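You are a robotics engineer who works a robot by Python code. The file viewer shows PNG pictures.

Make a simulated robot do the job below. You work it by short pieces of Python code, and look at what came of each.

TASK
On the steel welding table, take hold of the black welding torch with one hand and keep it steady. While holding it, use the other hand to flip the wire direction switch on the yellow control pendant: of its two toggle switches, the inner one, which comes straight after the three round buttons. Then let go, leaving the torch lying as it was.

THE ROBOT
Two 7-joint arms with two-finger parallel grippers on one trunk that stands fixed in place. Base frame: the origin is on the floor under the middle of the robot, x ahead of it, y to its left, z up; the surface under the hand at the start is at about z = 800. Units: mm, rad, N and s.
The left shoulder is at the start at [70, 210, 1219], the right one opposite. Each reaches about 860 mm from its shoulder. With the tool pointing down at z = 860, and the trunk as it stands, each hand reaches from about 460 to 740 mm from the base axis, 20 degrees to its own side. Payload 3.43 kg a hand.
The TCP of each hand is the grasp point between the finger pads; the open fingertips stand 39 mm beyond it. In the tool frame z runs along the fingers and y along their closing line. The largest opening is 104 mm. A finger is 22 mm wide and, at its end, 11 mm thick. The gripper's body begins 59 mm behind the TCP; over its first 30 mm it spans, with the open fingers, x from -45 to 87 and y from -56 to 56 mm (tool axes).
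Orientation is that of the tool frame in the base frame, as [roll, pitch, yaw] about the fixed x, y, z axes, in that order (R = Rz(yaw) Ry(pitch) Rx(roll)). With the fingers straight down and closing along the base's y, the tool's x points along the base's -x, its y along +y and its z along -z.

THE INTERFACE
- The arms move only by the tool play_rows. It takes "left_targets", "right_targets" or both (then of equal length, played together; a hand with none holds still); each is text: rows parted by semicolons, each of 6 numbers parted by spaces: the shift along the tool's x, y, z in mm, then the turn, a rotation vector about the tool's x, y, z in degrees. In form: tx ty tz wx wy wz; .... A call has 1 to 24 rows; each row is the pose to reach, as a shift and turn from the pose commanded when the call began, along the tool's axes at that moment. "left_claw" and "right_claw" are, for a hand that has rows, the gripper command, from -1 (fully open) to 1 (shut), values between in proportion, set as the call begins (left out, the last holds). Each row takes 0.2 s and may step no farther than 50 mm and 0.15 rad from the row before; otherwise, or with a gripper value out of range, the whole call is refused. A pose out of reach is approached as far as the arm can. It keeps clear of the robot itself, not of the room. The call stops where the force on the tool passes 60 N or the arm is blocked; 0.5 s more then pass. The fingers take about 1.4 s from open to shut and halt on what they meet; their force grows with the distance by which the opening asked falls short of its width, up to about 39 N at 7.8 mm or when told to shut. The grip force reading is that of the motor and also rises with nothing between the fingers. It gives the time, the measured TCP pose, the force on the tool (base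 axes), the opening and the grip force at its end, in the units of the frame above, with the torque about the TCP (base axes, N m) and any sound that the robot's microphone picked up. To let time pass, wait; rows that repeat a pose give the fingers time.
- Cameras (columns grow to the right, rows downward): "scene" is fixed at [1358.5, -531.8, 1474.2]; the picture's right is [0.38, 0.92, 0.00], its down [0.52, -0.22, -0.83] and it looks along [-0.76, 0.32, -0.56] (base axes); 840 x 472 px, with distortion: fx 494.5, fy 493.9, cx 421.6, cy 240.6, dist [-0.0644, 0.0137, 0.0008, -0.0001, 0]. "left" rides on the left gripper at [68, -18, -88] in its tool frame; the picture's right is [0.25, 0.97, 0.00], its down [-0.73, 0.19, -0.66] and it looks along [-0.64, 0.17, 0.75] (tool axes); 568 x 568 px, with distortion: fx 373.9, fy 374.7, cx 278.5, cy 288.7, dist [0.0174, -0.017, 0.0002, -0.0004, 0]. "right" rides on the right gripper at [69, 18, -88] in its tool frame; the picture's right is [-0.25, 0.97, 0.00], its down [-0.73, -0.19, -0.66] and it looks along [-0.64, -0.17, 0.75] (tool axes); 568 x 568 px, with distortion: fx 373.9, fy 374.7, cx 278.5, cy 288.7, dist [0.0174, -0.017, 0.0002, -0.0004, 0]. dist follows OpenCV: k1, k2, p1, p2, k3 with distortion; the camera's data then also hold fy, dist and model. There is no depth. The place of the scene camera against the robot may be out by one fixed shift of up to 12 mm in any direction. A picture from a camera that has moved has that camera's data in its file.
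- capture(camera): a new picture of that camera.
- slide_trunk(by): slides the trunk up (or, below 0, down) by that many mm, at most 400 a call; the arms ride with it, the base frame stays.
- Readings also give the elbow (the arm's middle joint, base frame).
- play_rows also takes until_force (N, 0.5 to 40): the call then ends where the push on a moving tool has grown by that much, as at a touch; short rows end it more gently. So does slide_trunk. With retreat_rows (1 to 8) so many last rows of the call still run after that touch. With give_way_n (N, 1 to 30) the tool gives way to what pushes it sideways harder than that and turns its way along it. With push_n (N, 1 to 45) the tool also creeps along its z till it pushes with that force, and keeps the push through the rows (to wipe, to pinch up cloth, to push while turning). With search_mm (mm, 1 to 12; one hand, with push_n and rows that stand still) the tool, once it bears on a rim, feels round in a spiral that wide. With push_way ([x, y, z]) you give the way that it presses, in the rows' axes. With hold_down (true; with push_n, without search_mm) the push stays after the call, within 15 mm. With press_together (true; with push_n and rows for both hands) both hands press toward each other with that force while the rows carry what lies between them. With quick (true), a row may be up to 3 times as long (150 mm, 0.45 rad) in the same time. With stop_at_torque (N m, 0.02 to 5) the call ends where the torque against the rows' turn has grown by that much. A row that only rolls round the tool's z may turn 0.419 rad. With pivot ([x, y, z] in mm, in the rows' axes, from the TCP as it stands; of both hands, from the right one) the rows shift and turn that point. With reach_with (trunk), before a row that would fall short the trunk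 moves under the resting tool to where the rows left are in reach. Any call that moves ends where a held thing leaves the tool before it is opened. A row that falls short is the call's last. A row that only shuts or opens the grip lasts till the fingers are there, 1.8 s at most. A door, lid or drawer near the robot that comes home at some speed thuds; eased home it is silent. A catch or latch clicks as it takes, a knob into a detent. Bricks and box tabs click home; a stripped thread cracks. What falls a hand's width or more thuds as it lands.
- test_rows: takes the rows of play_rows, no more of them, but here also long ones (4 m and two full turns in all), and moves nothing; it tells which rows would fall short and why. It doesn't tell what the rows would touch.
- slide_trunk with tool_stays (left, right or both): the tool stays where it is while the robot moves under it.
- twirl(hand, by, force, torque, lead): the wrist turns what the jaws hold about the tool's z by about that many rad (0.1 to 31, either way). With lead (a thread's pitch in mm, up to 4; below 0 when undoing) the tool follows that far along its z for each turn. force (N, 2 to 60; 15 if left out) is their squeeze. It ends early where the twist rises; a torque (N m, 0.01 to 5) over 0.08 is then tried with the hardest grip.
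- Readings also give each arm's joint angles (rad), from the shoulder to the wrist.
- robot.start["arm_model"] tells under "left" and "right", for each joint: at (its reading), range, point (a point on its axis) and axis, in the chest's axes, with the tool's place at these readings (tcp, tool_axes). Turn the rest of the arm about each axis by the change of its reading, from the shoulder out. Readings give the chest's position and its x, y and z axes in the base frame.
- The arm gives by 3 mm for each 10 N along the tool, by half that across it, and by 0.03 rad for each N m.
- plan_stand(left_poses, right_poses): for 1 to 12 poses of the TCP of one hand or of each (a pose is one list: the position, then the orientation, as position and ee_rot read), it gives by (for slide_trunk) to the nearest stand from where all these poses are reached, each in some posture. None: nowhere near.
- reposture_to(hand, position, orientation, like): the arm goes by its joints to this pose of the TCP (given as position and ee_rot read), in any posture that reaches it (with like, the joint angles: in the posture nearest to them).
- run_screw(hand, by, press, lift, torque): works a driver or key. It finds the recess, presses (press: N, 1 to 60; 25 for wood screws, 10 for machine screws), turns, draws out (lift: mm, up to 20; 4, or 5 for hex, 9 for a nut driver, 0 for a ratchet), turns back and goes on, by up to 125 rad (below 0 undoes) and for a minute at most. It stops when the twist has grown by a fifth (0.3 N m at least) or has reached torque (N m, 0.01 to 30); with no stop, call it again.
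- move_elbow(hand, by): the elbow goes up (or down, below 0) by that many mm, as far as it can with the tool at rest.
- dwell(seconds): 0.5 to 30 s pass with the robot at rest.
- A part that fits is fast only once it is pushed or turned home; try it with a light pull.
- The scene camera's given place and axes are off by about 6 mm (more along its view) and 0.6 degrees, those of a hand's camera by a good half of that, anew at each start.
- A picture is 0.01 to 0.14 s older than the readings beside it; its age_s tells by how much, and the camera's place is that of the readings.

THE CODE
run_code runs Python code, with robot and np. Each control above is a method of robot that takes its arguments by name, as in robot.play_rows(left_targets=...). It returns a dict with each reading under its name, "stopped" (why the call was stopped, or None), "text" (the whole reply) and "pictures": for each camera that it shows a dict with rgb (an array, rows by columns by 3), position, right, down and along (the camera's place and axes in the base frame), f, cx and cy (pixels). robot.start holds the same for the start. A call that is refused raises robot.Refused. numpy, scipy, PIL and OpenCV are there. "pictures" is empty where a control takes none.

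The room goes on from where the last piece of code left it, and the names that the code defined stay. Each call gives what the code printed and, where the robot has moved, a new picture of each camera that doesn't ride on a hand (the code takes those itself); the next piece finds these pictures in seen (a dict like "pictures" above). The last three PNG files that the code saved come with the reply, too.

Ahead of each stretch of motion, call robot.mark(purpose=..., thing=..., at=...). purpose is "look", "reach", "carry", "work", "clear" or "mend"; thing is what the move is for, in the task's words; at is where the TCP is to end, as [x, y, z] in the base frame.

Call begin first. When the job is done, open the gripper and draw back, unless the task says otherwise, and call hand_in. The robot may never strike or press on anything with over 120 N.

Request:
begin()

```text
The code runs in /workdir/runs/start0.
clock: 0.0
left_position: [471.9, -44.9, 1225.5]
left_ee_rot: [3.138, 0.0, 3.141]
left_force: [0.3, 0.2, 0.0]
left_wrist_torque: [-0.01, -0.04, 0.0]
left_opening: 103.7
left_grip_force: 0.1
left_joint angles: [2.609, -0.134, -2.281, 1.477, -0.74, 1.093, -3.0]
left_elbow: [264.7, 139.7, 1513.9]
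right_position: [340.2, -511.6, 1200.0]
right_ee_rot: [3.139, 0.0, 3.141]
right_force: [0.4, -0.6, -0.5]
right_wrist_torque: [0.05, 0.02, 0.02]
right_opening: 104.2
right_grip_force: 0.0
right_joint angles: [-0.002, 2.299, 0.047, 1.74, -1.464, 0.721, 1.799]
right_elbow: [102.8, -477.8, 1456.4]
trunk travel left (down, up): [-714.0, 226.0]
chest position: [4.7, -2.7, 1218.7]
chest axes: [[1.0, 0.0, -0.0029], [0.0, 1.0, 0.0023], [0.0029, -0.0023, 1.0]]
at 0 s; pictures: scene
```

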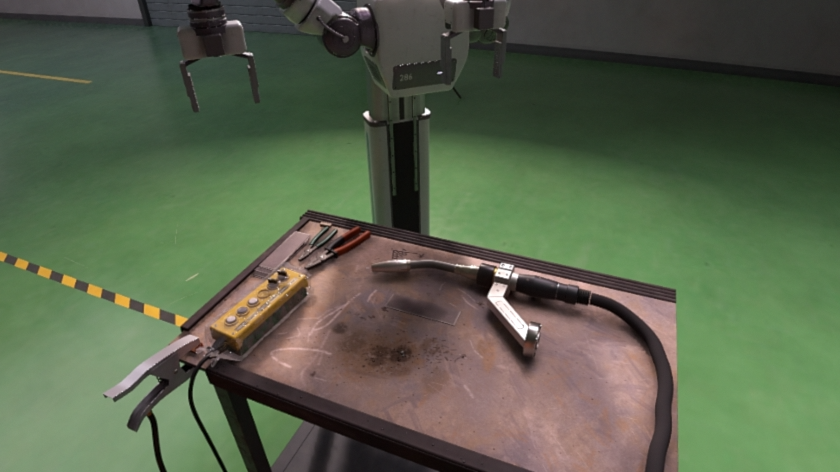

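```python
from PIL import Image
import cv2
print(robot.start.keys())
P={}
for c in ['scene','left','right']:
    r=robot.capture(camera=c)
    p=r['pictures'][c]; P[c]=p
    print(c,{k:v for k,v in p.items() if k!='rgb'})
    Image.fromarray(p['rgb']).save(c+'0.png')
print(robot.start['arm_model'])
im=Image.fromarray(P['scene']['rgb'])
im.crop((170,230,350,380)).resize((1080,900),Image.BICUBIC).save('pend.png')
```

```text
dict_keys(['stopped', 'text', 'clock', 'left_position', 'left_ee_rot', 'left_force', 'left_wrist_torque', 'left_opening', 'left_grip_force', 'left_joint angles', 'left_elbow', 'right_position', 'right_ee_rot', 'right_force', 'right_wrist_torque', 'right_opening', 'right_grip_force', 'right_joint angles', 'right_elbow', 'trunk travel left (down, up)', 'chest position', 'chest axes', 'pictures', 'arm_model'])
scene {'position': array([1358.5, -531.8, 1474.2]), 'right': array([0.3832, 0.9237, 0.    ]), 'down': array([ 0.5206, -0.216 , -0.826 ]), 'along': array([-0.763 ,  0.3165, -0.5636]), 'f': 494.5, 'cx': 421.6, 'cy': 240.6, 'fy': 493.9, 'dist': array([-0.0644,  0.0137,  0.0008, -0.0001,  0.    ]), 'model': 'radial', 'age_s': 0.065}
left {'position': array([ 402.9,  -64.3, 1314.2]), 'right': array([-0.2535,  0.9673,  0.0022]), 'down': array([0.7296, 0.1897, 0.657 ]), 'along': array([ 0.6352,  0.1682, -0.7538]), 'f': 373.9, 'cx': 278.5, 'cy': 288.7, 'fy': 374.7, 'dist': array([ 0.0174, -0.017 ,  0.0002, -0.0004,  0.    ]), 'model': 'radial', 'age_s': 0.046}
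right {'position': array([ 272.1, -494.4, 1287.8]), 'right': array([0.2533, 0.9674, 0.0026]), 'down': array([ 0.7284, -0.1925,  0.6575]), 'along': array([ 0.6366, -0.1647, -0.7534]), 'f': 373.9, 'cx': 278.5, 'cy': 288.7, 'fy': 374.7, 'dist': array([ 0.0174, -0.017 ,  0.0002, -0.0004,  0.    ]), 'model': 'radial', 'age_s': 0.018}
{'left': {'at': [2.60874, -0.13439, -2.28132, 1.47742, -0.74054, 1.09293, -3.00109], 'range': [[-1.15192, 2.96706], [-0.40143, 2.56563], [-2.56563, 2.56563], [0.03491, 2.51327], [-1.46608, 1.46608], [-2.00713, 2.00713], [-3.00197, 3.00197]], 'point': [[66.5, 141.7, 0.1], [66.5, 212.4, -0.1], [119.9, 198.3, 91.1], [259.9, 142.7, 291.1], [397.6, -29.0, 243.6], [464.4, -38.6, 209.1], [464.6, -38.8, 154.1]], 'axis': [[0.0, -1.0, 0.0023], [-0.8628, 0.0012, 0.5055], [-0.5009, 0.132, -0.8554], [0.6982, 0.6457, -0.3092], [-0.451, 0.0613, -0.8904], [0.1402, 0.9901, -0.0029], [-0.0049, 0.0036, 1.0]], 'slides': [False, False, False, False, False, False, False], 'tcp': [465.3, -39.3, 9.6], 'tool_axes': [[-1.0, 0.0001, -0.0049], [0.0001, 1.0, -0.0036], [0.0049, -0.0036, -1.0]]}, 'right': {'at': [-0.00157, 2.29808, 0.04782, 1.7394, -1.46381, 0.72047, 1.79961], 'range': [[-1.15192, 2.96706], [-0.40143, 2.56563], [-2.56563, 2.56563], [0.03491, 2.51327], [-1.46608, 1.46608], [-2.00713, 2.00713], [-3.00197, 3.00197]], 'point': [[66.5, -136.0, 0.8], [66.5, -206.7, 0.9], [66.4, -286.1, 71.9], [96.4, -470.4, 238.7], [321.2, -457.6, 242.0], [332.9, -506.5, 185.4], [333.2, -506.7, 130.4]], 'axis': [[0.0, -1.0, 0.0023], [-1.0, 0.0, -0.0014], [-0.0009, -0.7455, 0.6665], [-0.0489, 0.6658, 0.7446], [0.1667, -0.7296, 0.6633], [0.9739, 0.2267, 0.0046], [0.0056, -0.0036, -1.0]], 'slides': [False, False, False, False, False, False, False], 'tcp': [334.0, -507.2, -14.1], 'tool_axes':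 [[-1.0, 0.0, -0.0056], [0.0, 1.0, -0.0036], [0.0056, -0.0036, -1.0]]}}
at 0 s; pictures: left0.png, right0.png, pend.png
```

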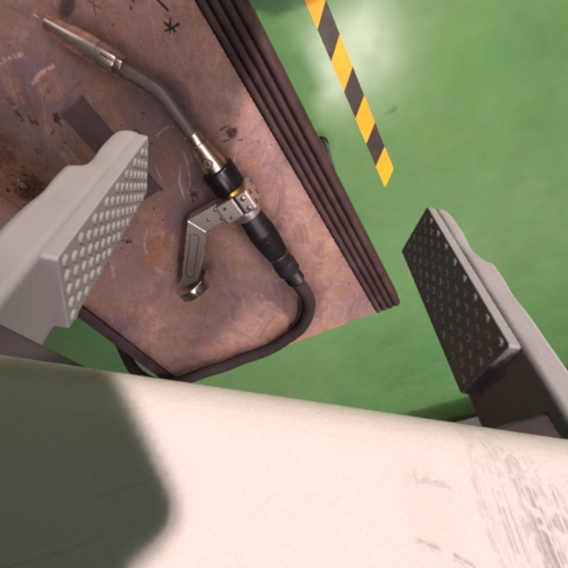

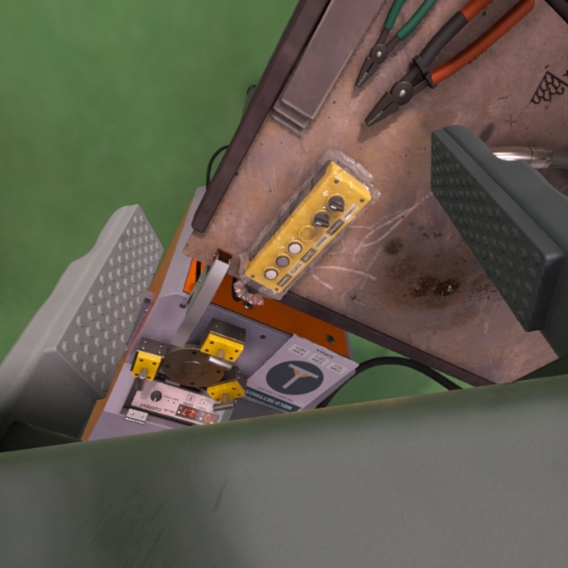

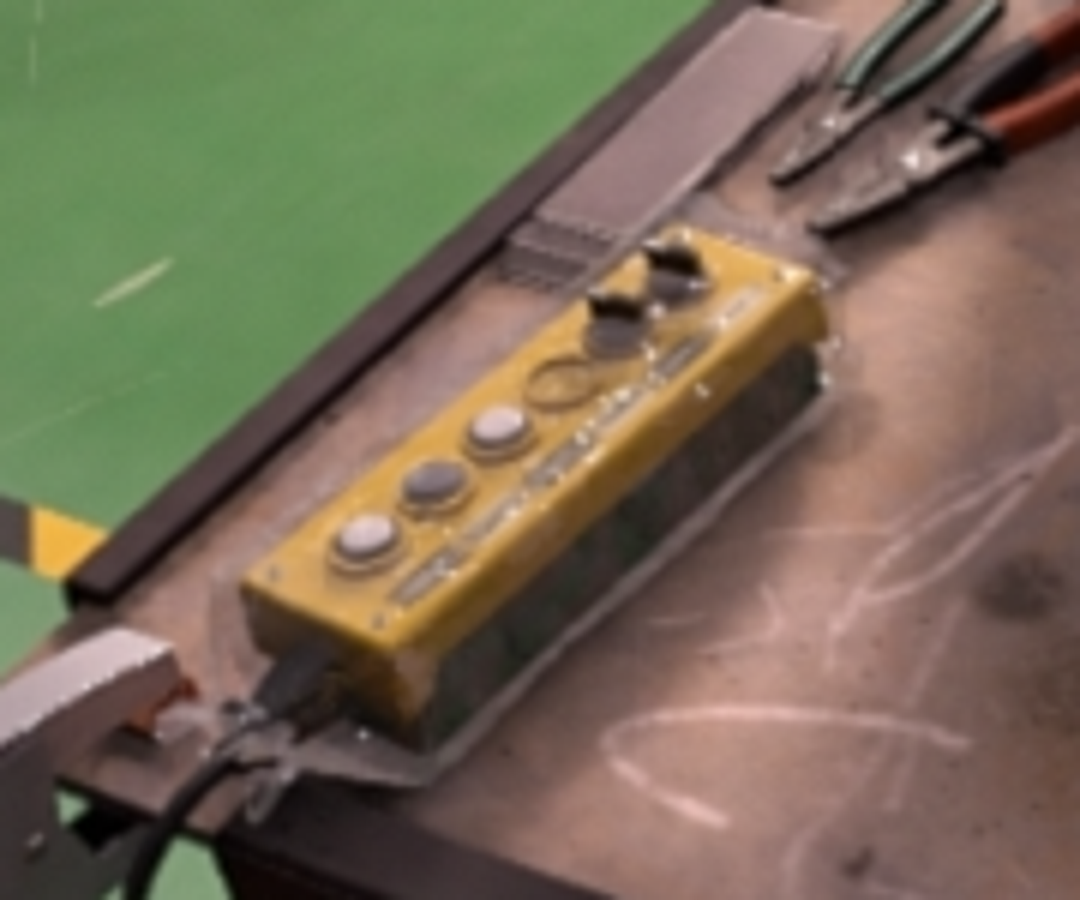

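```python
def crop(p,box,s,name,grid=None):
    im=Image.fromarray(p['rgb']).crop(box)
    im=im.resize((im.width*s,im.height*s),Image.BICUBIC)
    if grid:
        from PIL import ImageDraw
        d=ImageDraw.Draw(im)
        for u in range((box[0]//grid+1)*grid,box[2],grid):
            x=(u-box[0]+.5)*s; d.line([(x,0),(x,8)],fill='cyan'); d.text((x+2,8),str(u),fill='cyan')
        for v in range((box[1]//grid+1)*grid,box[3],grid):
            y=(v-box[1]+.5)*s; d.line([(0,y),(8,y)],fill='cyan'); d.text((10,y-4),str(v),fill='cyan')
    im.save(name)
crop(P['right'],(230,140,390,310),6,'a.png',10)
crop(P['scene'],(360,230,640,370),4,'b.png',20)
crop(P['left'],(150,110,350,330),5,'c.png',20)
```

```text
at 0 s; pictures: a.png, b.png, c.png
```

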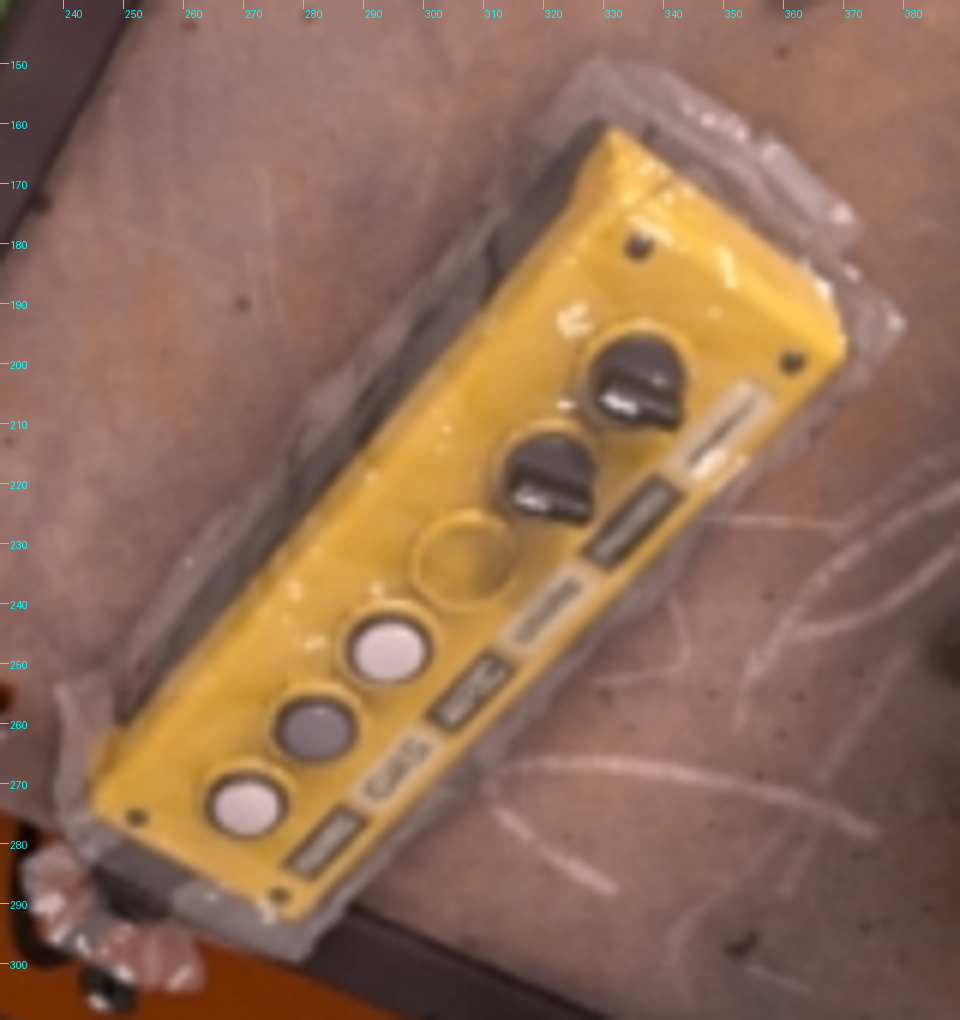

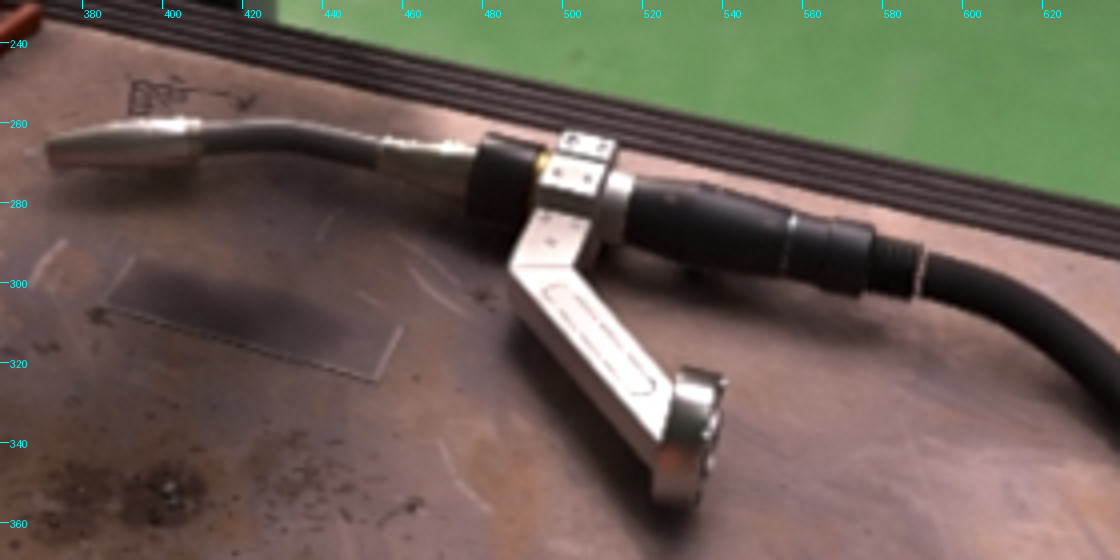

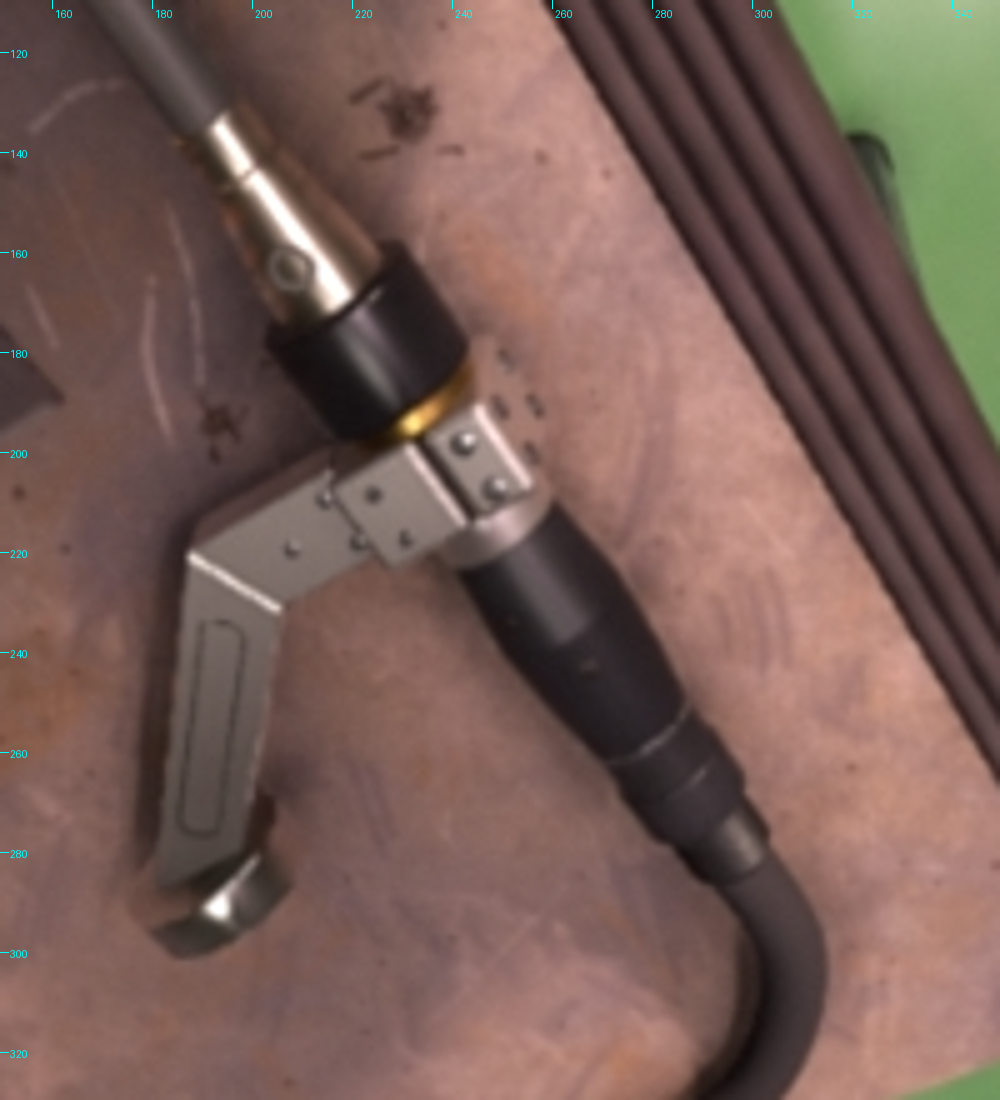

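```python
from scipy.spatial.transform import Rotation as Rot, Slerp
np.set_printoptions(precision=2,suppress=True)
def Kof(p): return np.array([[p['f'],0,p['cx']],[0,p['fy'],p['cy']],[0,0,1.]])
def Rof(p): return np.array([p['right'],p['down'],p['along']])
def ray(p,uv):
    n=cv2.undistortPoints(np.array([[uv]],float),Kof(p),np.array(p['dist']))[0,0]
    d=Rof(p).T@np.array([n[0],n[1],1]); return np.array(p['position'],float),d/np.linalg.norm(d)
def proj(p,X):
    Xc=(np.atleast_2d(X)-p['position'])@Rof(p).T
    return cv2.projectPoints(Xc.astype(float),np.zeros(3),np.zeros(3),Kof(p),np.array(p['dist']))[0][:,0]
def onz(p,uv,z):
    o,d=ray(p,uv); return o+d*(z-o[2])/d[2]
def tri(*obs):
    A=np.zeros((3,3));b=np.zeros(3);rs=[]
    for p,uv in obs:
        o,d=ray(p,uv);M=np.eye(3)-np.outer(d,d);A+=M;b+=M@o;rs.append((o,M))
    X=np.linalg.solve(A,b); return X,[round(float(np.linalg.norm(M@(X-o))),1) for o,M in rs]
S,L,Rr=P['scene'],P['left'],P['right']
sp=lambda x,y:(170+x/6-.5,230+y/6-.5)
rp=lambda x,y:(230+x/6-.5,140+y/6-.5)
for n,a,b in [('b1',(366,535),(247,808)),('b2',(436,479),(315,732)),('b3',(499,423),(389,651)),('blank',(560,382),(464,560)),('scr1',(275,574),(137,818)),('scr2',(380,622),(280,896)),('scr4',(785,275),(792,362)),('sw in',(615,300),(550,505)),('sw out',(675,255),(640,408))]:
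    print(n,*tri((S,sp(*a)),(Rr,rp(*b))))
sb=lambda x,y:(360+x/4-.5,230+y/4-.5)
lp=lambda x,y:(150+x/5-.5,110+y/5-.5)
for n,a,b in [('elbow',(511,266),(190,555)),('elbow2',(574,266),(280,608)),('screw',(550,241),(292,550)),('s2',(558,175),(373,494)),('s3',(587,179),(406,539)),('spot',(671,197),(588,665)),('ringc',(788,245),(652,735)),('start',(628,212),(508,538)),('end',(868,260),(705,815))]:
    print(n,*tri((S,sb(*a)),(L,lp(*b))))
print('tip',*tri((S,sb(48,153)),(L,(44,20))))
print('star',*tri((S,sb(483,296)),(L,lp(220,422))))
print('corner',*tri((S,(676,289)),(L,(399,302))))
crop(P['scene'],(255,255,305,300),20,'a.png',5)
crop(P['right'],(300,180,360,240),16,'b.png',5)
```

```text
b1 [ 612.79 -598.7   848.15] [4.0, 4.0]
b2 [ 594.11 -576.04  847.92] [3.8, 3.8]
b3 [ 574.88 -553.6   848.5 ] [4.4, 4.4]
blank [ 556.84 -531.98  844.89] [4.9, 4.9]
scr1 [ 613.34 -627.6   842.31] [3.5, 3.5]
scr2 [ 647.48 -599.02  843.15] [3.7, 3.7]
scr4 [ 526.01 -452.36  843.8 ] [4.6, 4.6]
sw in [ 538.6  -509.35  858.98] [4.6, 4.6]
sw out [ 520.37 -486.56  858.27] [4.7, 4.7]
elbow [ 715.85 -121.92  828.37] [1.5, 1.5]
elbow2 [727.74 -93.31 828.3 ] [1.0, 1.0]
screw [706.27 -93.47 828.17] [2.1, 2.1]
s2 [674.54 -72.57 841.33] [1.6, 1.6]
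s3 [685.17 -61.37 843.13] [1.9, 1.9]
spot [709.77 -11.62 838.79] [14.1, 14.1]
ringc [748.23  26.22 820.65] [4.5, 4.5]
start [690.86 -33.9  817.71] [4.6, 4.6]
end [775.58  53.35 822.42] [2.6, 2.6]
tip [ 514.57 -300.95  809.07] [0.6, 0.6]
star [ 692.26 -122.14  789.22] [1.4, 1.4]
corner [819.69 286.82 791.84] [2.7, 2.7]
at 0 s; pictures: a.png, b.png
```

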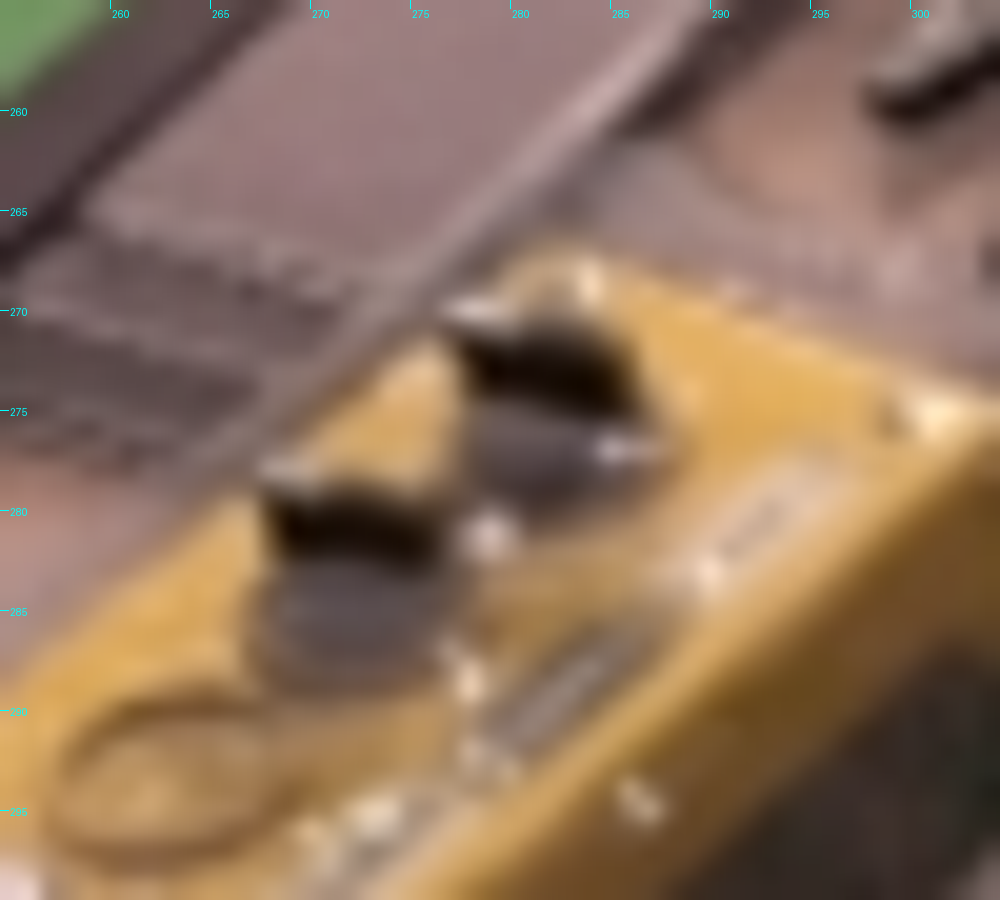

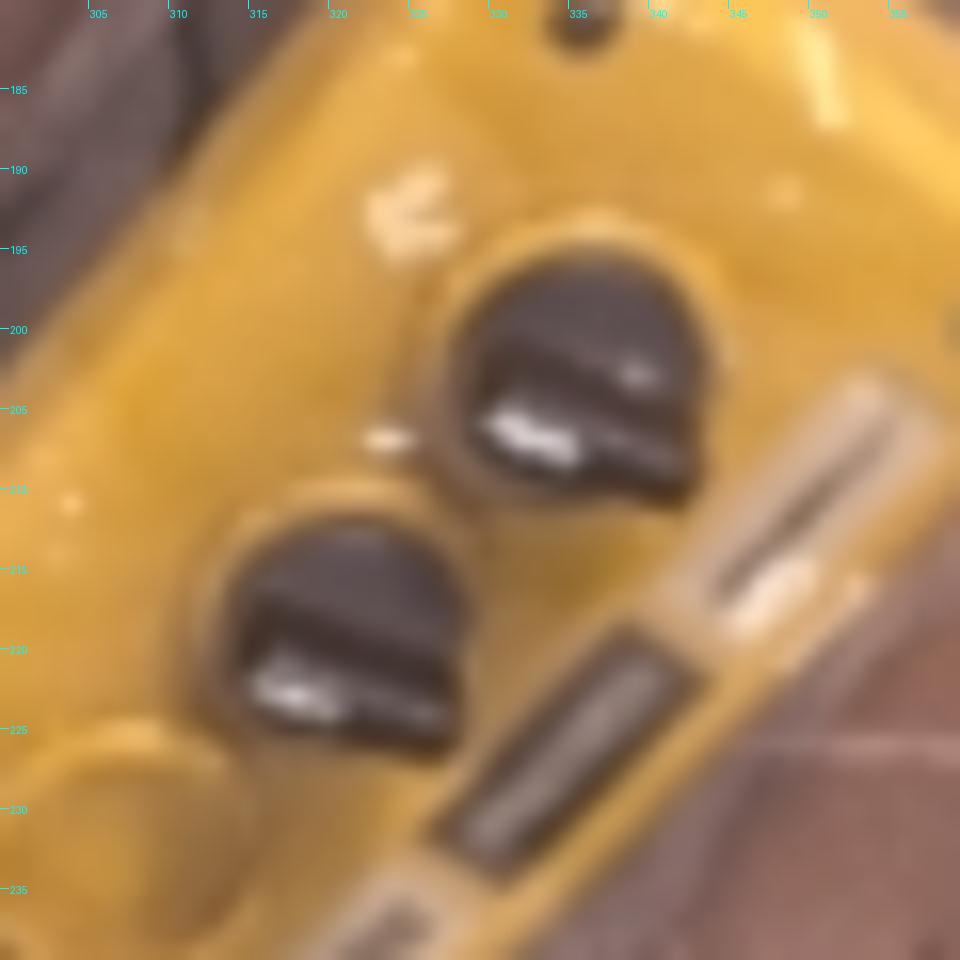

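```python
# handle silhouette in the left picture, on the plane of its axis
for z in (815,820,825):
    print(z)
    for a,b in [((461,577),(553,503)),((510,660),(620,577)),((611,765),(690,702)),((655,835),(744,780)),((268,340),(402,243))]:
        A,B=onz(L,lp(*a),z),onz(L,lp(*b),z); print((A+B)/2,np.linalg.norm(A-B))
    for a,b in [((634,178),(622,245)),((712,186),(697,266)),((795,215),(783,277)),((872,226),(860,296))]:
        print('  s',onz(S,sb(*((np.array(a)+b)/2)),z))
print(onz(Rr,(315.5,222.3),859),onz(Rr,(327.5,224.6),859))
def Rm(e): return Rot.from_euler('xyz',e)
def pose(r,h): return np.array(r[h+'_position'],float),Rm(r[h+'_ee_rot'])
def rows(p0,R0,ps):
    return '; '.join(' '.join('%.3f'%v for v in np.r_[R0.inv().apply(p-p0),np.degrees((R0.inv()*R).as_rotvec())]) for p,R in ps)
DOWN=Rm([np.pi,0,np.pi])
def Rz(d): return Rot.from_euler('z',d,degrees=True)
st=robot.start
pl,Rl=pose(st,'left');pr,RR=pose(st,'right')
for ty,tx in [(0,0),(-15,0),(-25,0),(-15,10),(0,15),(-25,10)]:
    R=Rz(46)*DOWN*Rot.from_euler('xy',[0,ty],degrees=True)
    R=Rot.from_rotvec(np.radians(tx)*np.array([np.cos(.8),np.sin(.8),0]))*R if False else Rot.from_rotvec(-np.radians(tx)*np.array([np.cos(.8),np.sin(.8),0]))*R
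    z=R.apply([0,0,1]); p=np.array([716,-7,820])-27*z
    print(ty,tx,z,p)
    print(robot.test_rows(left_targets=rows(pl,Rl,[(p-100*z,R),(p,R)]))['text'])
    print(robot.plan_stand(left_poses=[list(p)+list(R.as_euler('xyz'))])['text'])
```

```text
815
[695.9 -29.9 815. ] 38.73918610740944
[718.76  -6.61 815.  ] 46.67676379312761
[754.79  30.76 815.  ] 36.39246398899129
[780.52  54.79 815.  ] 38.12784853011004
[631.79 -91.93 815.  ] 48.6017111504715
  s [687.34 -36.65 815.  ]
  s [713.21  -5.91 815.  ]
  s [743.99  25.6  815.  ]
  s [769.4   55.29 815.  ]
820
[692.97 -30.24 820.  ] 38.35117342604507
[715.6   -7.19 820.  ] 46.20924813013548
[751.27  29.81 820.  ] 36.02795613653739
[776.74  53.6  820.  ] 37.745959021595276
[629.5  -91.65 820.  ] 48.11491516539066
  s [692.43 -40.4  820.  ]
  s [718.1  -9.9 820. ]
  s [748.65  21.37 820.  ]
  s [773.86  50.83 820.  ]
825
[690.03 -30.59 825.  ] 37.9631607446808
[712.44  -7.77 825.  ] 45.74173246714353
[747.74  28.86 825.  ] 35.66344828408359
[772.95  52.41 825.  ] 37.364069513080516
[627.2  -91.38 825.  ] 47.62811918030973
  s [697.52 -44.16 825.  ]
  s [722.99 -13.88 825.  ]
  s [753.31  17.14 825.  ]
  s [778.33  46.38 825.  ]
[ 534.75 -511.61  859.  ] [ 542.24 -496.91  859.  ]
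0 0 [-0.  0. -1.] [716.  -7. 847.]
left hand would fall short: row 1, 2 (row 1: joint 3, 7 at its end (1 is at the shoulder); short by 130.0 mm and 0.279 rad; no clear posture reaches the last pose from here; with reach_with the robot looks for a place from which the rows are in reach)
by: None
-15 0 [ 0.18  0.19 -0.97] [711.15 -12.03 846.08]
left hand would fall short: row 1, 2 (row 1: joint 2, 3 at its end (1 is at the shoulder); short by 78.0 mm and 0.192 rad; the last pose is in reach with the trunk moved by -150.0 mm; with reach_with the robot looks for a place from which the rows are in reach)
by: None
-25 0 [ 0.29  0.3  -0.91] [708.07 -15.21 844.47]
left hand would fall short: row 1, 2 (row 1: the arm would meet the robot's body; short by 112.0 mm and 0.279 rad; the last pose is in reach with the trunk moved by -100.0 mm; with reach_with the robot looks for a place from which the rows are in reach)
by: None
-15 10 [ 0.3   0.07 -0.95] [707.9   -8.87 845.69]
left hand would fall short: row 2 (row 2: joint 2, 3 at its end (1 is at the shoulder); short by 36.0 mm and 0.0 rad; another posture of the arm reaches the last pose; with reach_with the robot looks for a place from which the rows are in reach)
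by: -200.0
0 15 [ 0.19 -0.18 -0.97] [710.99  -2.13 846.08]
left hand would fall short: row 2 (row 2: joint 3 at its end (1 is at the shoulder); short by 23.0 mm and 0.0 rad; another posture of the arm reaches the last pose; with reach_with the robot looks for a place from which the rows are in reach)
by: None
-25 10 [ 0.41  0.19 -0.89] [705.02 -12.25 844.1 ]
left hand would fall short: row 2 (row 2: joint 2, 3 at its end (1 is at the shoulder); short by 38.0 mm and 0.0 rad; another posture of the arm reaches the last pose; with reach_with the robot looks for a place from which the rows are in reach)
by: -200.0
at 0 s; pictures: scene
```

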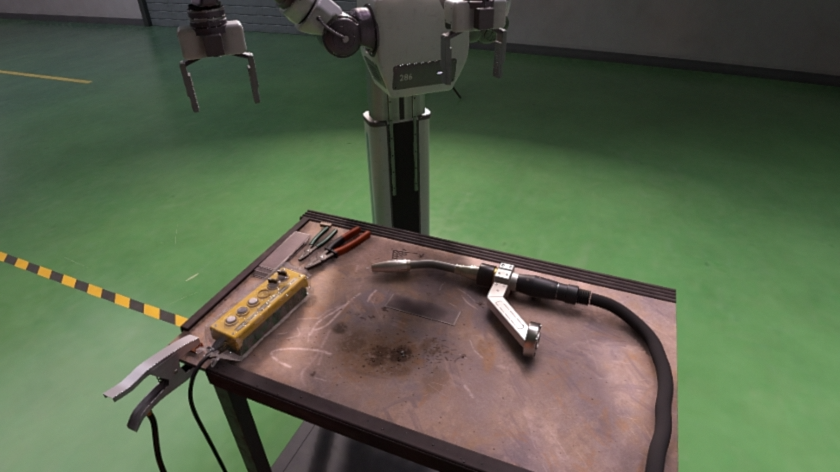

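```python
from scipy.optimize import least_squares
AM=st['arm_model']; CH=np.array(st['chest position']); CA=np.array(st['chest axes'])
def rod(a,t):
    a=np.array(a)/np.linalg.norm(a);K=np.array([[0,-a[2],a[1]],[a[2],0,-a[0]],[-a[1],a[0],0]]);return np.eye(3)+np.sin(t)*K+(1-np.cos(t))*K@K
def fk(h,q,dz=0,full=False):
    m=AM[h];R=np.eye(3);t=np.zeros(3);pts=[]
    for i in range(7):
        c=np.array(m['point'][i]);pts.append(R@c+t)
        Ri=rod(m['axis'][i],q[i]-m['at'][i]); t=t+R@(c-Ri@c);R=R@Ri
    W=lambda v:CA.T@v+CH+[0,0,dz]
    p=W(R@np.array(m['tcp'])+t);Rt=CA.T@R@np.array(m['tool_axes']).T
    return (p,Rt,[W(v) for v in pts]) if full else (p,Rt)
for h in('left','right'):
    p,R,pts=fk(h,AM[h]['at'],full=True);print(p,pts[3],pts[1],pts[5])
def ik(h,p,R,q0,dz=0,w=0.3):
    rg=np.array(AM[h]['range']);Rt=R.as_matrix()
    def f(q):
        a,b=fk(h,q,dz);return np.r_[a-p,200*Rot.from_matrix(b@Rt.T).as_rotvec(),w*(q-q0)]
    s=least_squares(f,np.clip(q0,rg[:,0]+1e-3,rg[:,1]-1e-3),bounds=(rg[:,0],rg[:,1]),max_nfev=60)
    return s.x,np.linalg.norm(s.fun[:6])
rng=np.random.default_rng(0)
def gR(ty,tx,yaw=46):
    a=np.radians(yaw)
    return Rot.from_rotvec(-np.radians(tx)*np.array([np.cos(a),np.sin(a),0]))*Rz(yaw)*DOWN*Rot.from_euler('y',ty,degrees=True)
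import time;t0=time.time()
for ty,tx,dz in [(0,0,-200),(-10,5,-200),(-15,10,-150),(-15,10,0),(0,15,-150)]:
    R=gR(ty,tx);z=R.apply([0,0,1]); p=np.array([716,-7,820])-27*z
    print(ty,tx,dz)
    rg=np.array(AM['left']['range'])
    for k in range(6):
        q0=np.array(AM['left']['at']) if k==0 else rng.uniform(rg[:,0],rg[:,1])
        q,e=ik('left',p,R,q0,dz); print('  ',q,round(e,1),fk('left',q,dz,True)[2][3])
print(time.time()-t0)
```

```text
[ 470.03  -42.02 1226.86] [ 265.44  139.33 1509.37] [  71.2  209.7 1218.9] [ 469.71  -41.78 1426.36]
[ 338.66 -509.87 1202.46] [ 101.79 -473.65 1456.04] [  71.2  -209.4  1218.93] [ 338.14 -509.63 1401.97]
0 0 -200
   [ 1.85 -0.29 -2.57  0.49 -0.92  0.99 -2.82] 41.9 [ 401.     92.75 1086.69]
   [ 1.6  -0.16 -2.57  0.03  1.47  2.01 -0.68] 103.5 [ 419.67  136.06 1005.39]
   [ 1.6  -0.4   2.57  0.03 -1.14  2.01 -3.  ] 131.3 [ 405.14   86.11 1003.23]
   [ 1.82 -0.34  2.57  0.41  1.11  0.86 -1.03] 48.0 [ 406.95  105.93 1078.42]
   [-1.15  2.57  1.14  1.55 -0.77  0.26  3.  ] 216.4 [ 362.17  380.02 1134.7 ]
   [ 1.6  -0.16 -2.57  0.03  1.47  2.01 -0.68] 103.5 [ 419.67  136.06 1005.39]
-10 5 -200
   [ 1.84 -0.35 -2.57  0.46 -1.01  0.86 -2.85] 19.9 [ 393.97   72.46 1082.35]
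   [-1.15  2.57  1.12  1.71 -0.7   0.04 -2.75] 180.3 [ 362.26  380.22 1134.19]
   [ 1.84 -0.35 -2.57  0.46 -1.01  0.86 -2.85] 19.9 [ 393.97   72.46 1082.35]
   [ 1.84 -0.35 -2.57  0.46 -1.01  0.86 -2.85] 19.9 [ 393.97   72.47 1082.36]
   [ 1.36 -0.35 -0.25  0.5   0.24 -1.74  0.98] 0.0 [401.52  81.79 979.34]
   [ 1.81 -0.38  2.57  0.39  0.99  0.93 -1.07] 17.6 [ 403.12   92.41 1074.71]
-15 10 -150
   [ 1.73 -0.38 -2.57  0.41 -1.    0.72 -2.82] 0.6 [ 394.44   61.87 1095.44]
   [ 1.14 -0.27 -0.28  0.82 -0.25 -1.71  1.44] 0.0 [391.77 106.54 952.18]
   [ 1.86 -0.38  2.57  1.98  1.47 -1.05  3.  ] 258.9 [ 399.72   91.93 1141.31]
   [-1.15  2.57  0.97  1.71 -0.52 -0.04  3.  ] 207.4 [ 362.74  382.18 1179.97]
   [ 1.86 -0.38  2.57  1.98  1.47 -1.05  3.  ] 258.9 [ 399.73   91.93 1141.31]
   [ 1.56 -0.16 -2.57  0.03  1.47  2.01 -0.68] 142.9 [ 418.9   136.42 1041.1 ]
-15 10 0
   [ 1.43 -0.37 -2.57  0.3  -0.84  0.49 -2.8 ] 11.7 [ 389.25   65.89 1146.81]
   [ 1.31 -0.34  2.57  0.05  0.46  0.95 -1.37] 0.0 [ 394.21  108.14 1107.65]
   [ 1.55 -0.34  2.57  1.75  1.47 -1.19  3.  ] 263.0 [ 410.88  106.59 1186.9 ]
   [ 1.07 -0.37 -0.27  0.39  0.39 -1.23  0.89] 0.0 [ 372.6    73.93 1085.66]
   [ 1.28 -0.32 -0.56  0.03 -0.45 -1.    1.76] 0.0 [ 397.03   84.21 1147.33]
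   [ 1.43 -0.37 -2.57  0.3  -0.84  0.49 -2.8 ] 11.7 [ 389.26   65.9  1146.82]
0 15 -150
   [ 1.8  -0.2  -2.55  0.63 -0.63  0.84 -2.62] 0.0 [ 412.64  123.83 1124.5 ]
   [ 1.55 -0.4   2.57  0.03 -1.28  2.01 -3.  ] 163.2 [ 403.81   86.11 1035.28]
   [ 1.32 -0.21  0.06  0.44 -0.86 -1.53  1.84] 0.0 [ 415.48  138.15 1010.75]
   [ 1.3  -0.22  0.08  0.47 -0.84 -1.55  1.82] 0.0 [ 414.08  136.17 1005.21]
   [ 1.88 -0.32  2.57  1.94  1.47 -0.88  3.  ] 261.7 [ 404.74  112.78 1148.91]
   [ 1.65 -0.29 -2.12  0.16 -1.2   0.64  3.  ] 11.7 [ 404.35   83.52 1080.27]
2.6308789253234863
at 0 s; pictures: none, as the robot has not moved
```

```python
def lin(p0,R0,p1,R1,n):
    s=Slerp([0,1],Rot.concatenate([R0,R1]));return [(p0+(p1-p0)*t,s(t)) for t in np.linspace(0,1,n+1)[1:]]
for dz in (-80,-130,-180):
    U=np.array([0,0,-dz])
    for ty,tx in [(-15,10),(-20,10),(-15,14),(-25,7),(-10,14)]:
        R=gR(ty,tx);z=R.apply([0,0,1]); p=np.array([714,-9,820])-31*z+U
        print(dz,ty,tx,robot.test_rows(left_targets=rows(pl,Rl,lin(pl,Rl,p-90*z,R,8)+lin(p-90*z,R,p,R,3)))['text'][:170])
    for yaw in (61,-119):
        R=Rz(yaw)*DOWN;p=np.array([538,-506,890.])+U
        print(dz,'R',yaw,robot.test_rows(right_targets=rows(pr,RR,lin(pr,RR,p+[0,0,70],R,8)+[(p,R),(p,Rz(-45)*R),(p,Rz(-90)*R)]))['text'][:250])
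```

```text
-80 -15 10 every row is in reach
-80 -20 10 every row is in reach
-80 -15 14 every row is in reach
-80 -25 7 left hand would fall short: row 9, 10, 11 (row 9: joint 2 at its end (1 is at the shoulder); short by 19.0 mm and 0.0 rad; another posture of the arm reaches the last pos
-80 -10 14 every row is in reach
-80 R 61 every row is in reach
-80 R -119 right hand would fall short: row 5, 6, 7, 8, 9, 10, 11 (row 5: joint 5, 7 at its end (1 is at the shoulder); short by 13.0 mm and 0.105 rad; another posture of the arm reaches the last pose; with reach_with the robot looks for a place from which the 
-130 -15 10 every row is in reach
-130 -20 10 every row is in reach
-130 -15 14 every row is in reach
-130 -25 7 left hand would fall short: row 8, 9, 10, 11 (row 8: the arm would meet the robot's body; short by 28.0 mm and 0.105 rad; another posture of the arm reaches the last pose
-130 -10 14 every row is in reach
-130 R 61 every row is in reach
-130 R -119 right hand would fall short: row 5, 6, 7, 8, 9, 10, 11 (row 5: joint 5, 7 at its end (1 is at the shoulder); short by 7.0 mm and 0.07 rad; another posture of the arm reaches the last pose; with reach_with the robot looks for a place from which the ro
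-180 -15 10 every row is in reach
-180 -20 10 every row is in reach
-180 -15 14 every row is in reach
-180 -25 7 left hand would fall short: row 6, 7, 8, 9, 10, 11 (row 6: the arm would meet the robot's body; short by 7.0 mm and 0.035 rad; another posture of the arm reaches the last
-180 -10 14 every row is in reach
-180 R 61 every row is in reach
-180 R -119 right hand would fall short: row 6, 7, 8, 9, 10, 11 (row 6: joint 5, 7 at its end (1 is at the shoulder); short by 26.0 mm and 0.262 rad; another posture of the arm reaches the last pose; with reach_with the robot looks for a place from which the row
at 0 s; pictures: scene
```

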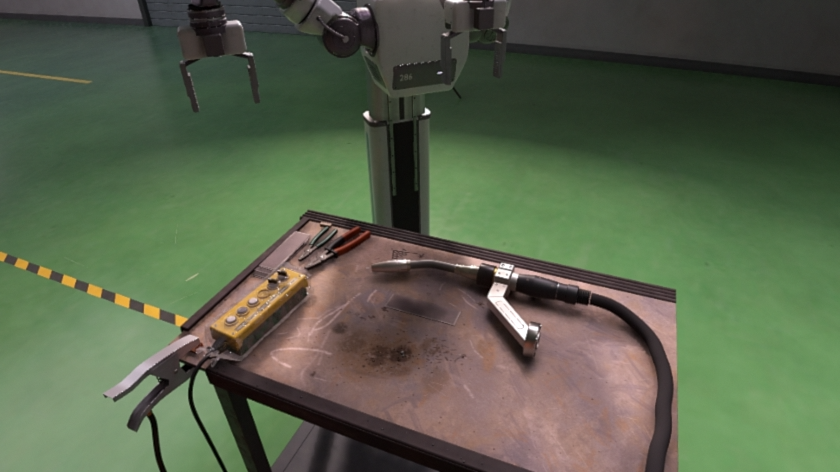

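```python
robot.mark(purpose='reach',thing='black welding torch',at=[705,-11,850])
r=robot.slide_trunk(by=-130);print(r['text'])
def cap(c): return robot.capture(camera=c)['pictures'][c]
L1,R1=cap('left'),cap('right')
crop(L1,(0,0,568,400),2,'a.png',20);crop(R1,(0,0,568,400),2,'b.png',20)
u=proj(R1,[545,-515,850])[0].astype(int);print(u)
crop(R1,(u[0]-50,u[1]-50,u[0]+50,u[1]+50),10,'c.png',10)
```

```text
clock: 2.2
left_position: [472.2, -45.0, 1096.7]
left_ee_rot: [3.138, -0.002, 3.141]
left_force: [0.0, 0.0, 0.1]
left_wrist_torque: [-0.01, 0.0, -0.01]
left_opening: 103.7
left_grip_force: 0.2
left_joint angles: [2.608, -0.136, -2.279, 1.473, -0.749, 1.096, -3.007]
left_elbow: [265.3, 139.3, 1379.0]
right_position: [340.2, -513.0, 1070.2]
right_ee_rot: [3.139, 0.0, 3.141]
right_force: [0.7, -0.1, 0.3]
right_wrist_torque: [-0.02, 0.01, 0.01]
right_opening: 104.2
right_grip_force: 0.0
right_joint angles: [-0.002, 2.299, 0.047, 1.737, -1.466, 0.723, 1.796]
right_elbow: [101.7, -473.6, 1325.0]
trunk travel left (down, up): [-584.0, 356.0]
chest position: [2.6, -2.7, 1088.9]
chest axes: [[1.0, 0.0, -0.0026], [0.0, 1.0, 0.0022], [0.0026, -0.0022, 1.0]]
[324 288]
at 2 s; pictures: scene, a.png, b.png, c.png
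```

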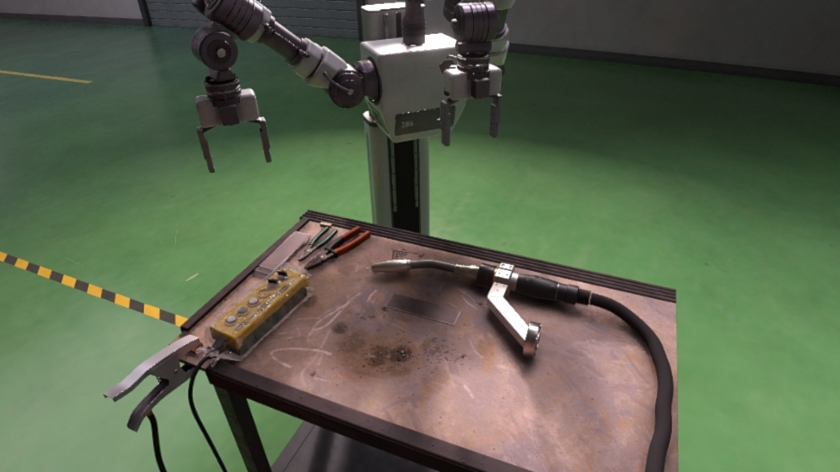

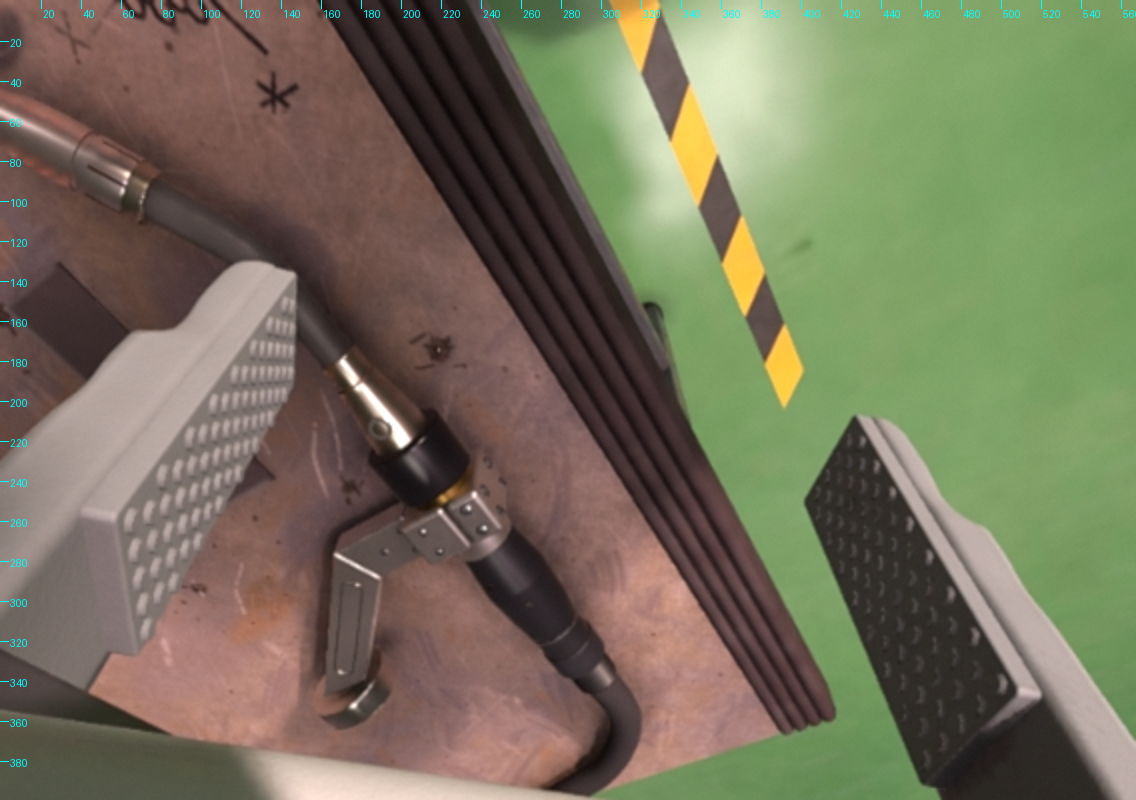

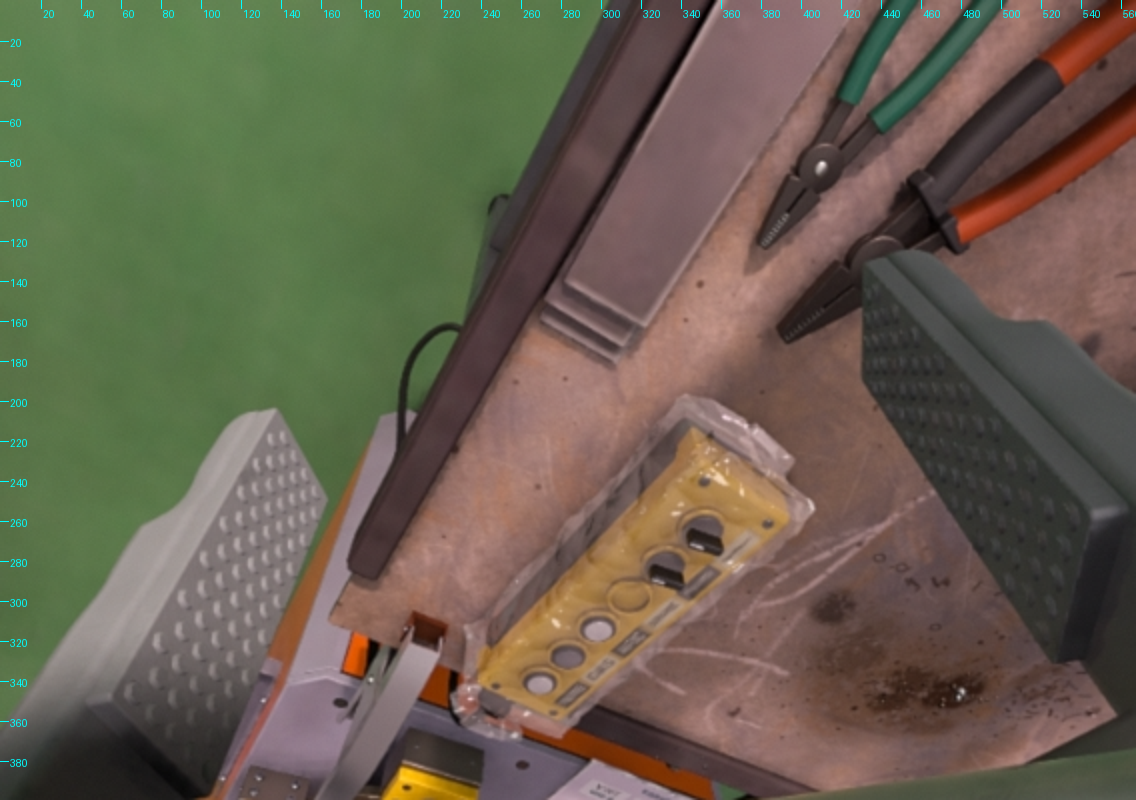

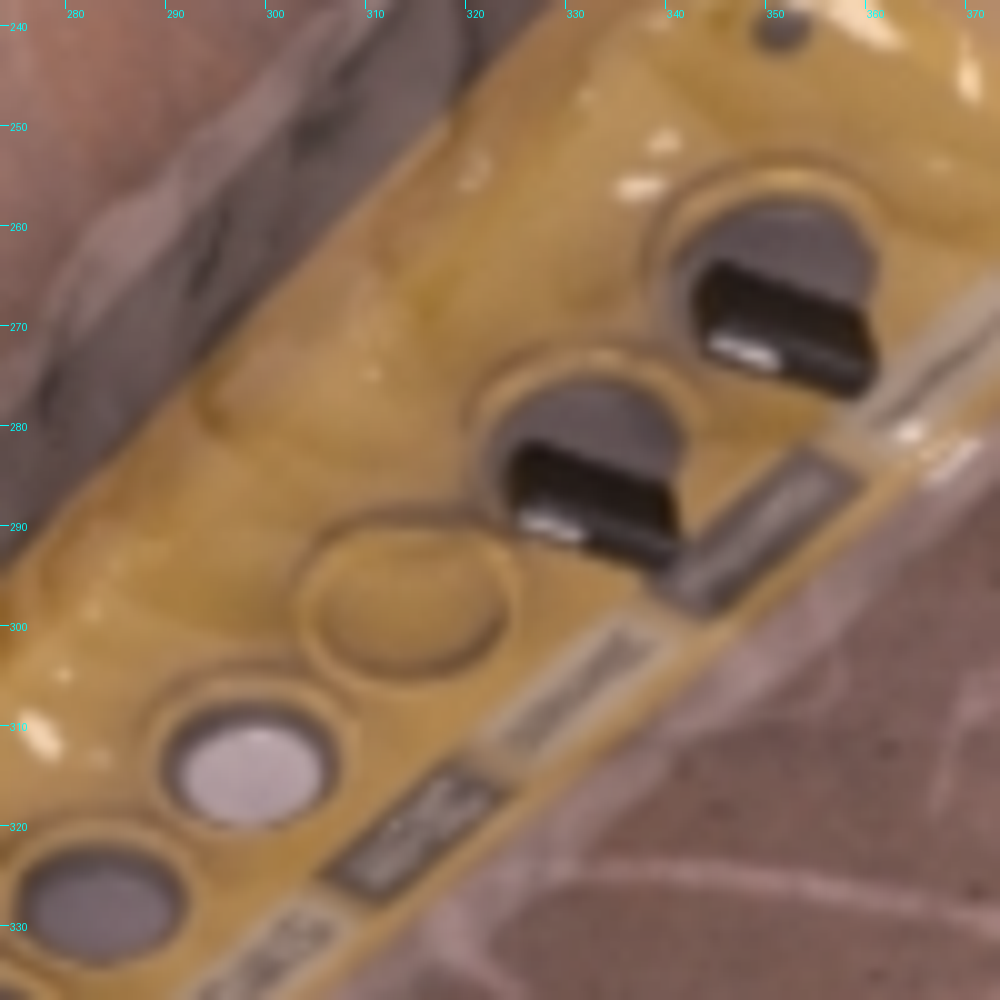

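```python
def ease(n):
    t=np.linspace(0,1,n+1)[1:]; return 0.35*t+0.65*(3*t*t-2*t**3)
def path(p0,R0,p1,R1,n,via=None):
    s=Slerp([0,1],Rot.concatenate([R0,R1]));c=(p0+p1)/2 if via is None else np.array(via,float)
    return [((1-t)**2*p0+2*t*(1-t)*c+t*t*p1,s(min(t,1))) for t in ease(n)]
pl,Rl=pose(r,'left');pr,RR=pose(r,'right')
RL=gR(-15,10);zL=RL.apply([0,0,1]);gL=np.array([714,-9,820])-31*zL
preL=gL-70*zL
RS=Rz(62)*DOWN; preR=np.array([538.5,-504.5,940.])
a=rows(pl,Rl,path(pl,Rl,preL,RL,10,via=(pl+preL)/2*0.6+0.4*(preL-100*zL)))
b=rows(pr,RR,path(pr,RR,preR,RS,10,via=(pr+preR)/2*0.6+0.4*(preR+[0,0,100])))
t=robot.test_rows(left_targets=a,right_targets=b)['text'];print(t)
if 'every row' in t:
    robot.mark(purpose='reach',thing='black welding torch',at=[float(v) for v in preL])
    r=robot.play_rows(left_targets=a,right_targets=b,left_claw=-0.25,right_claw=0.69);print(r['text'])
    L2,R2=cap('left'),cap('right');r2=r
    crop(L2,(0,0,568,400),2,'a.png',20);crop(R2,(0,0,568,400),2,'b.png',20)
    u=proj(R2,[538,-505,855])[0].astype(int);print(u)
    crop(R2,(u[0]-100,u[1]-70,u[0]+100,u[1]+90),6,'c.png',10)
    print(preL,RL.as_euler('xyz'),RS.as_euler('xyz'))
```

```text
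every row is in reach
clock: 5.7
left_position: [684.4, -14.0, 914.5]
left_ee_rot: [-2.96, 0.258, -2.293]
left_force: [0.2, -0.5, 0.3]
left_wrist_torque: [-0.02, -0.01, 0.03]
left_opening: 64.9
left_grip_force: 0.0
left_joint angles: [1.977, -0.274, -2.447, 0.843, -0.946, 0.611, -2.634]
left_elbow: [386.5, 93.5, 1200.0]
right_position: [536.8, -503.1, 942.1]
right_ee_rot: [-3.141, 0.003, -2.064]
right_force: [0.6, -0.3, -0.1]
right_wrist_torque: [-0.03, 0.02, 0.0]
right_opening: 15.8
right_grip_force: 0.2
right_joint angles: [-0.792, 2.51, 0.138, 1.248, -0.855, 0.834, 0.972]
right_elbow: [295.8, -416.2, 1271.2]
left joints allow a turn about the tool's z of: [0.349, -6.109]
right joints allow a turn about the tool's z of: [2.443, -4.014]
trunk travel left (down, up): [-584.0, 356.0]
chest position: [6.1, -2.7, 1088.4]
chest axes: [[1.0, 0.0, -0.0045], [0.0, 1.0, 0.0021], [0.0045, -0.0021, 1.0]]
[277 159]
[683.65 -16.04 916.08] [-2.96  0.26 -2.29] [ 3.14  0.   -2.06]
at 6 s; pictures: scene, a.png, b.png, c.png
```

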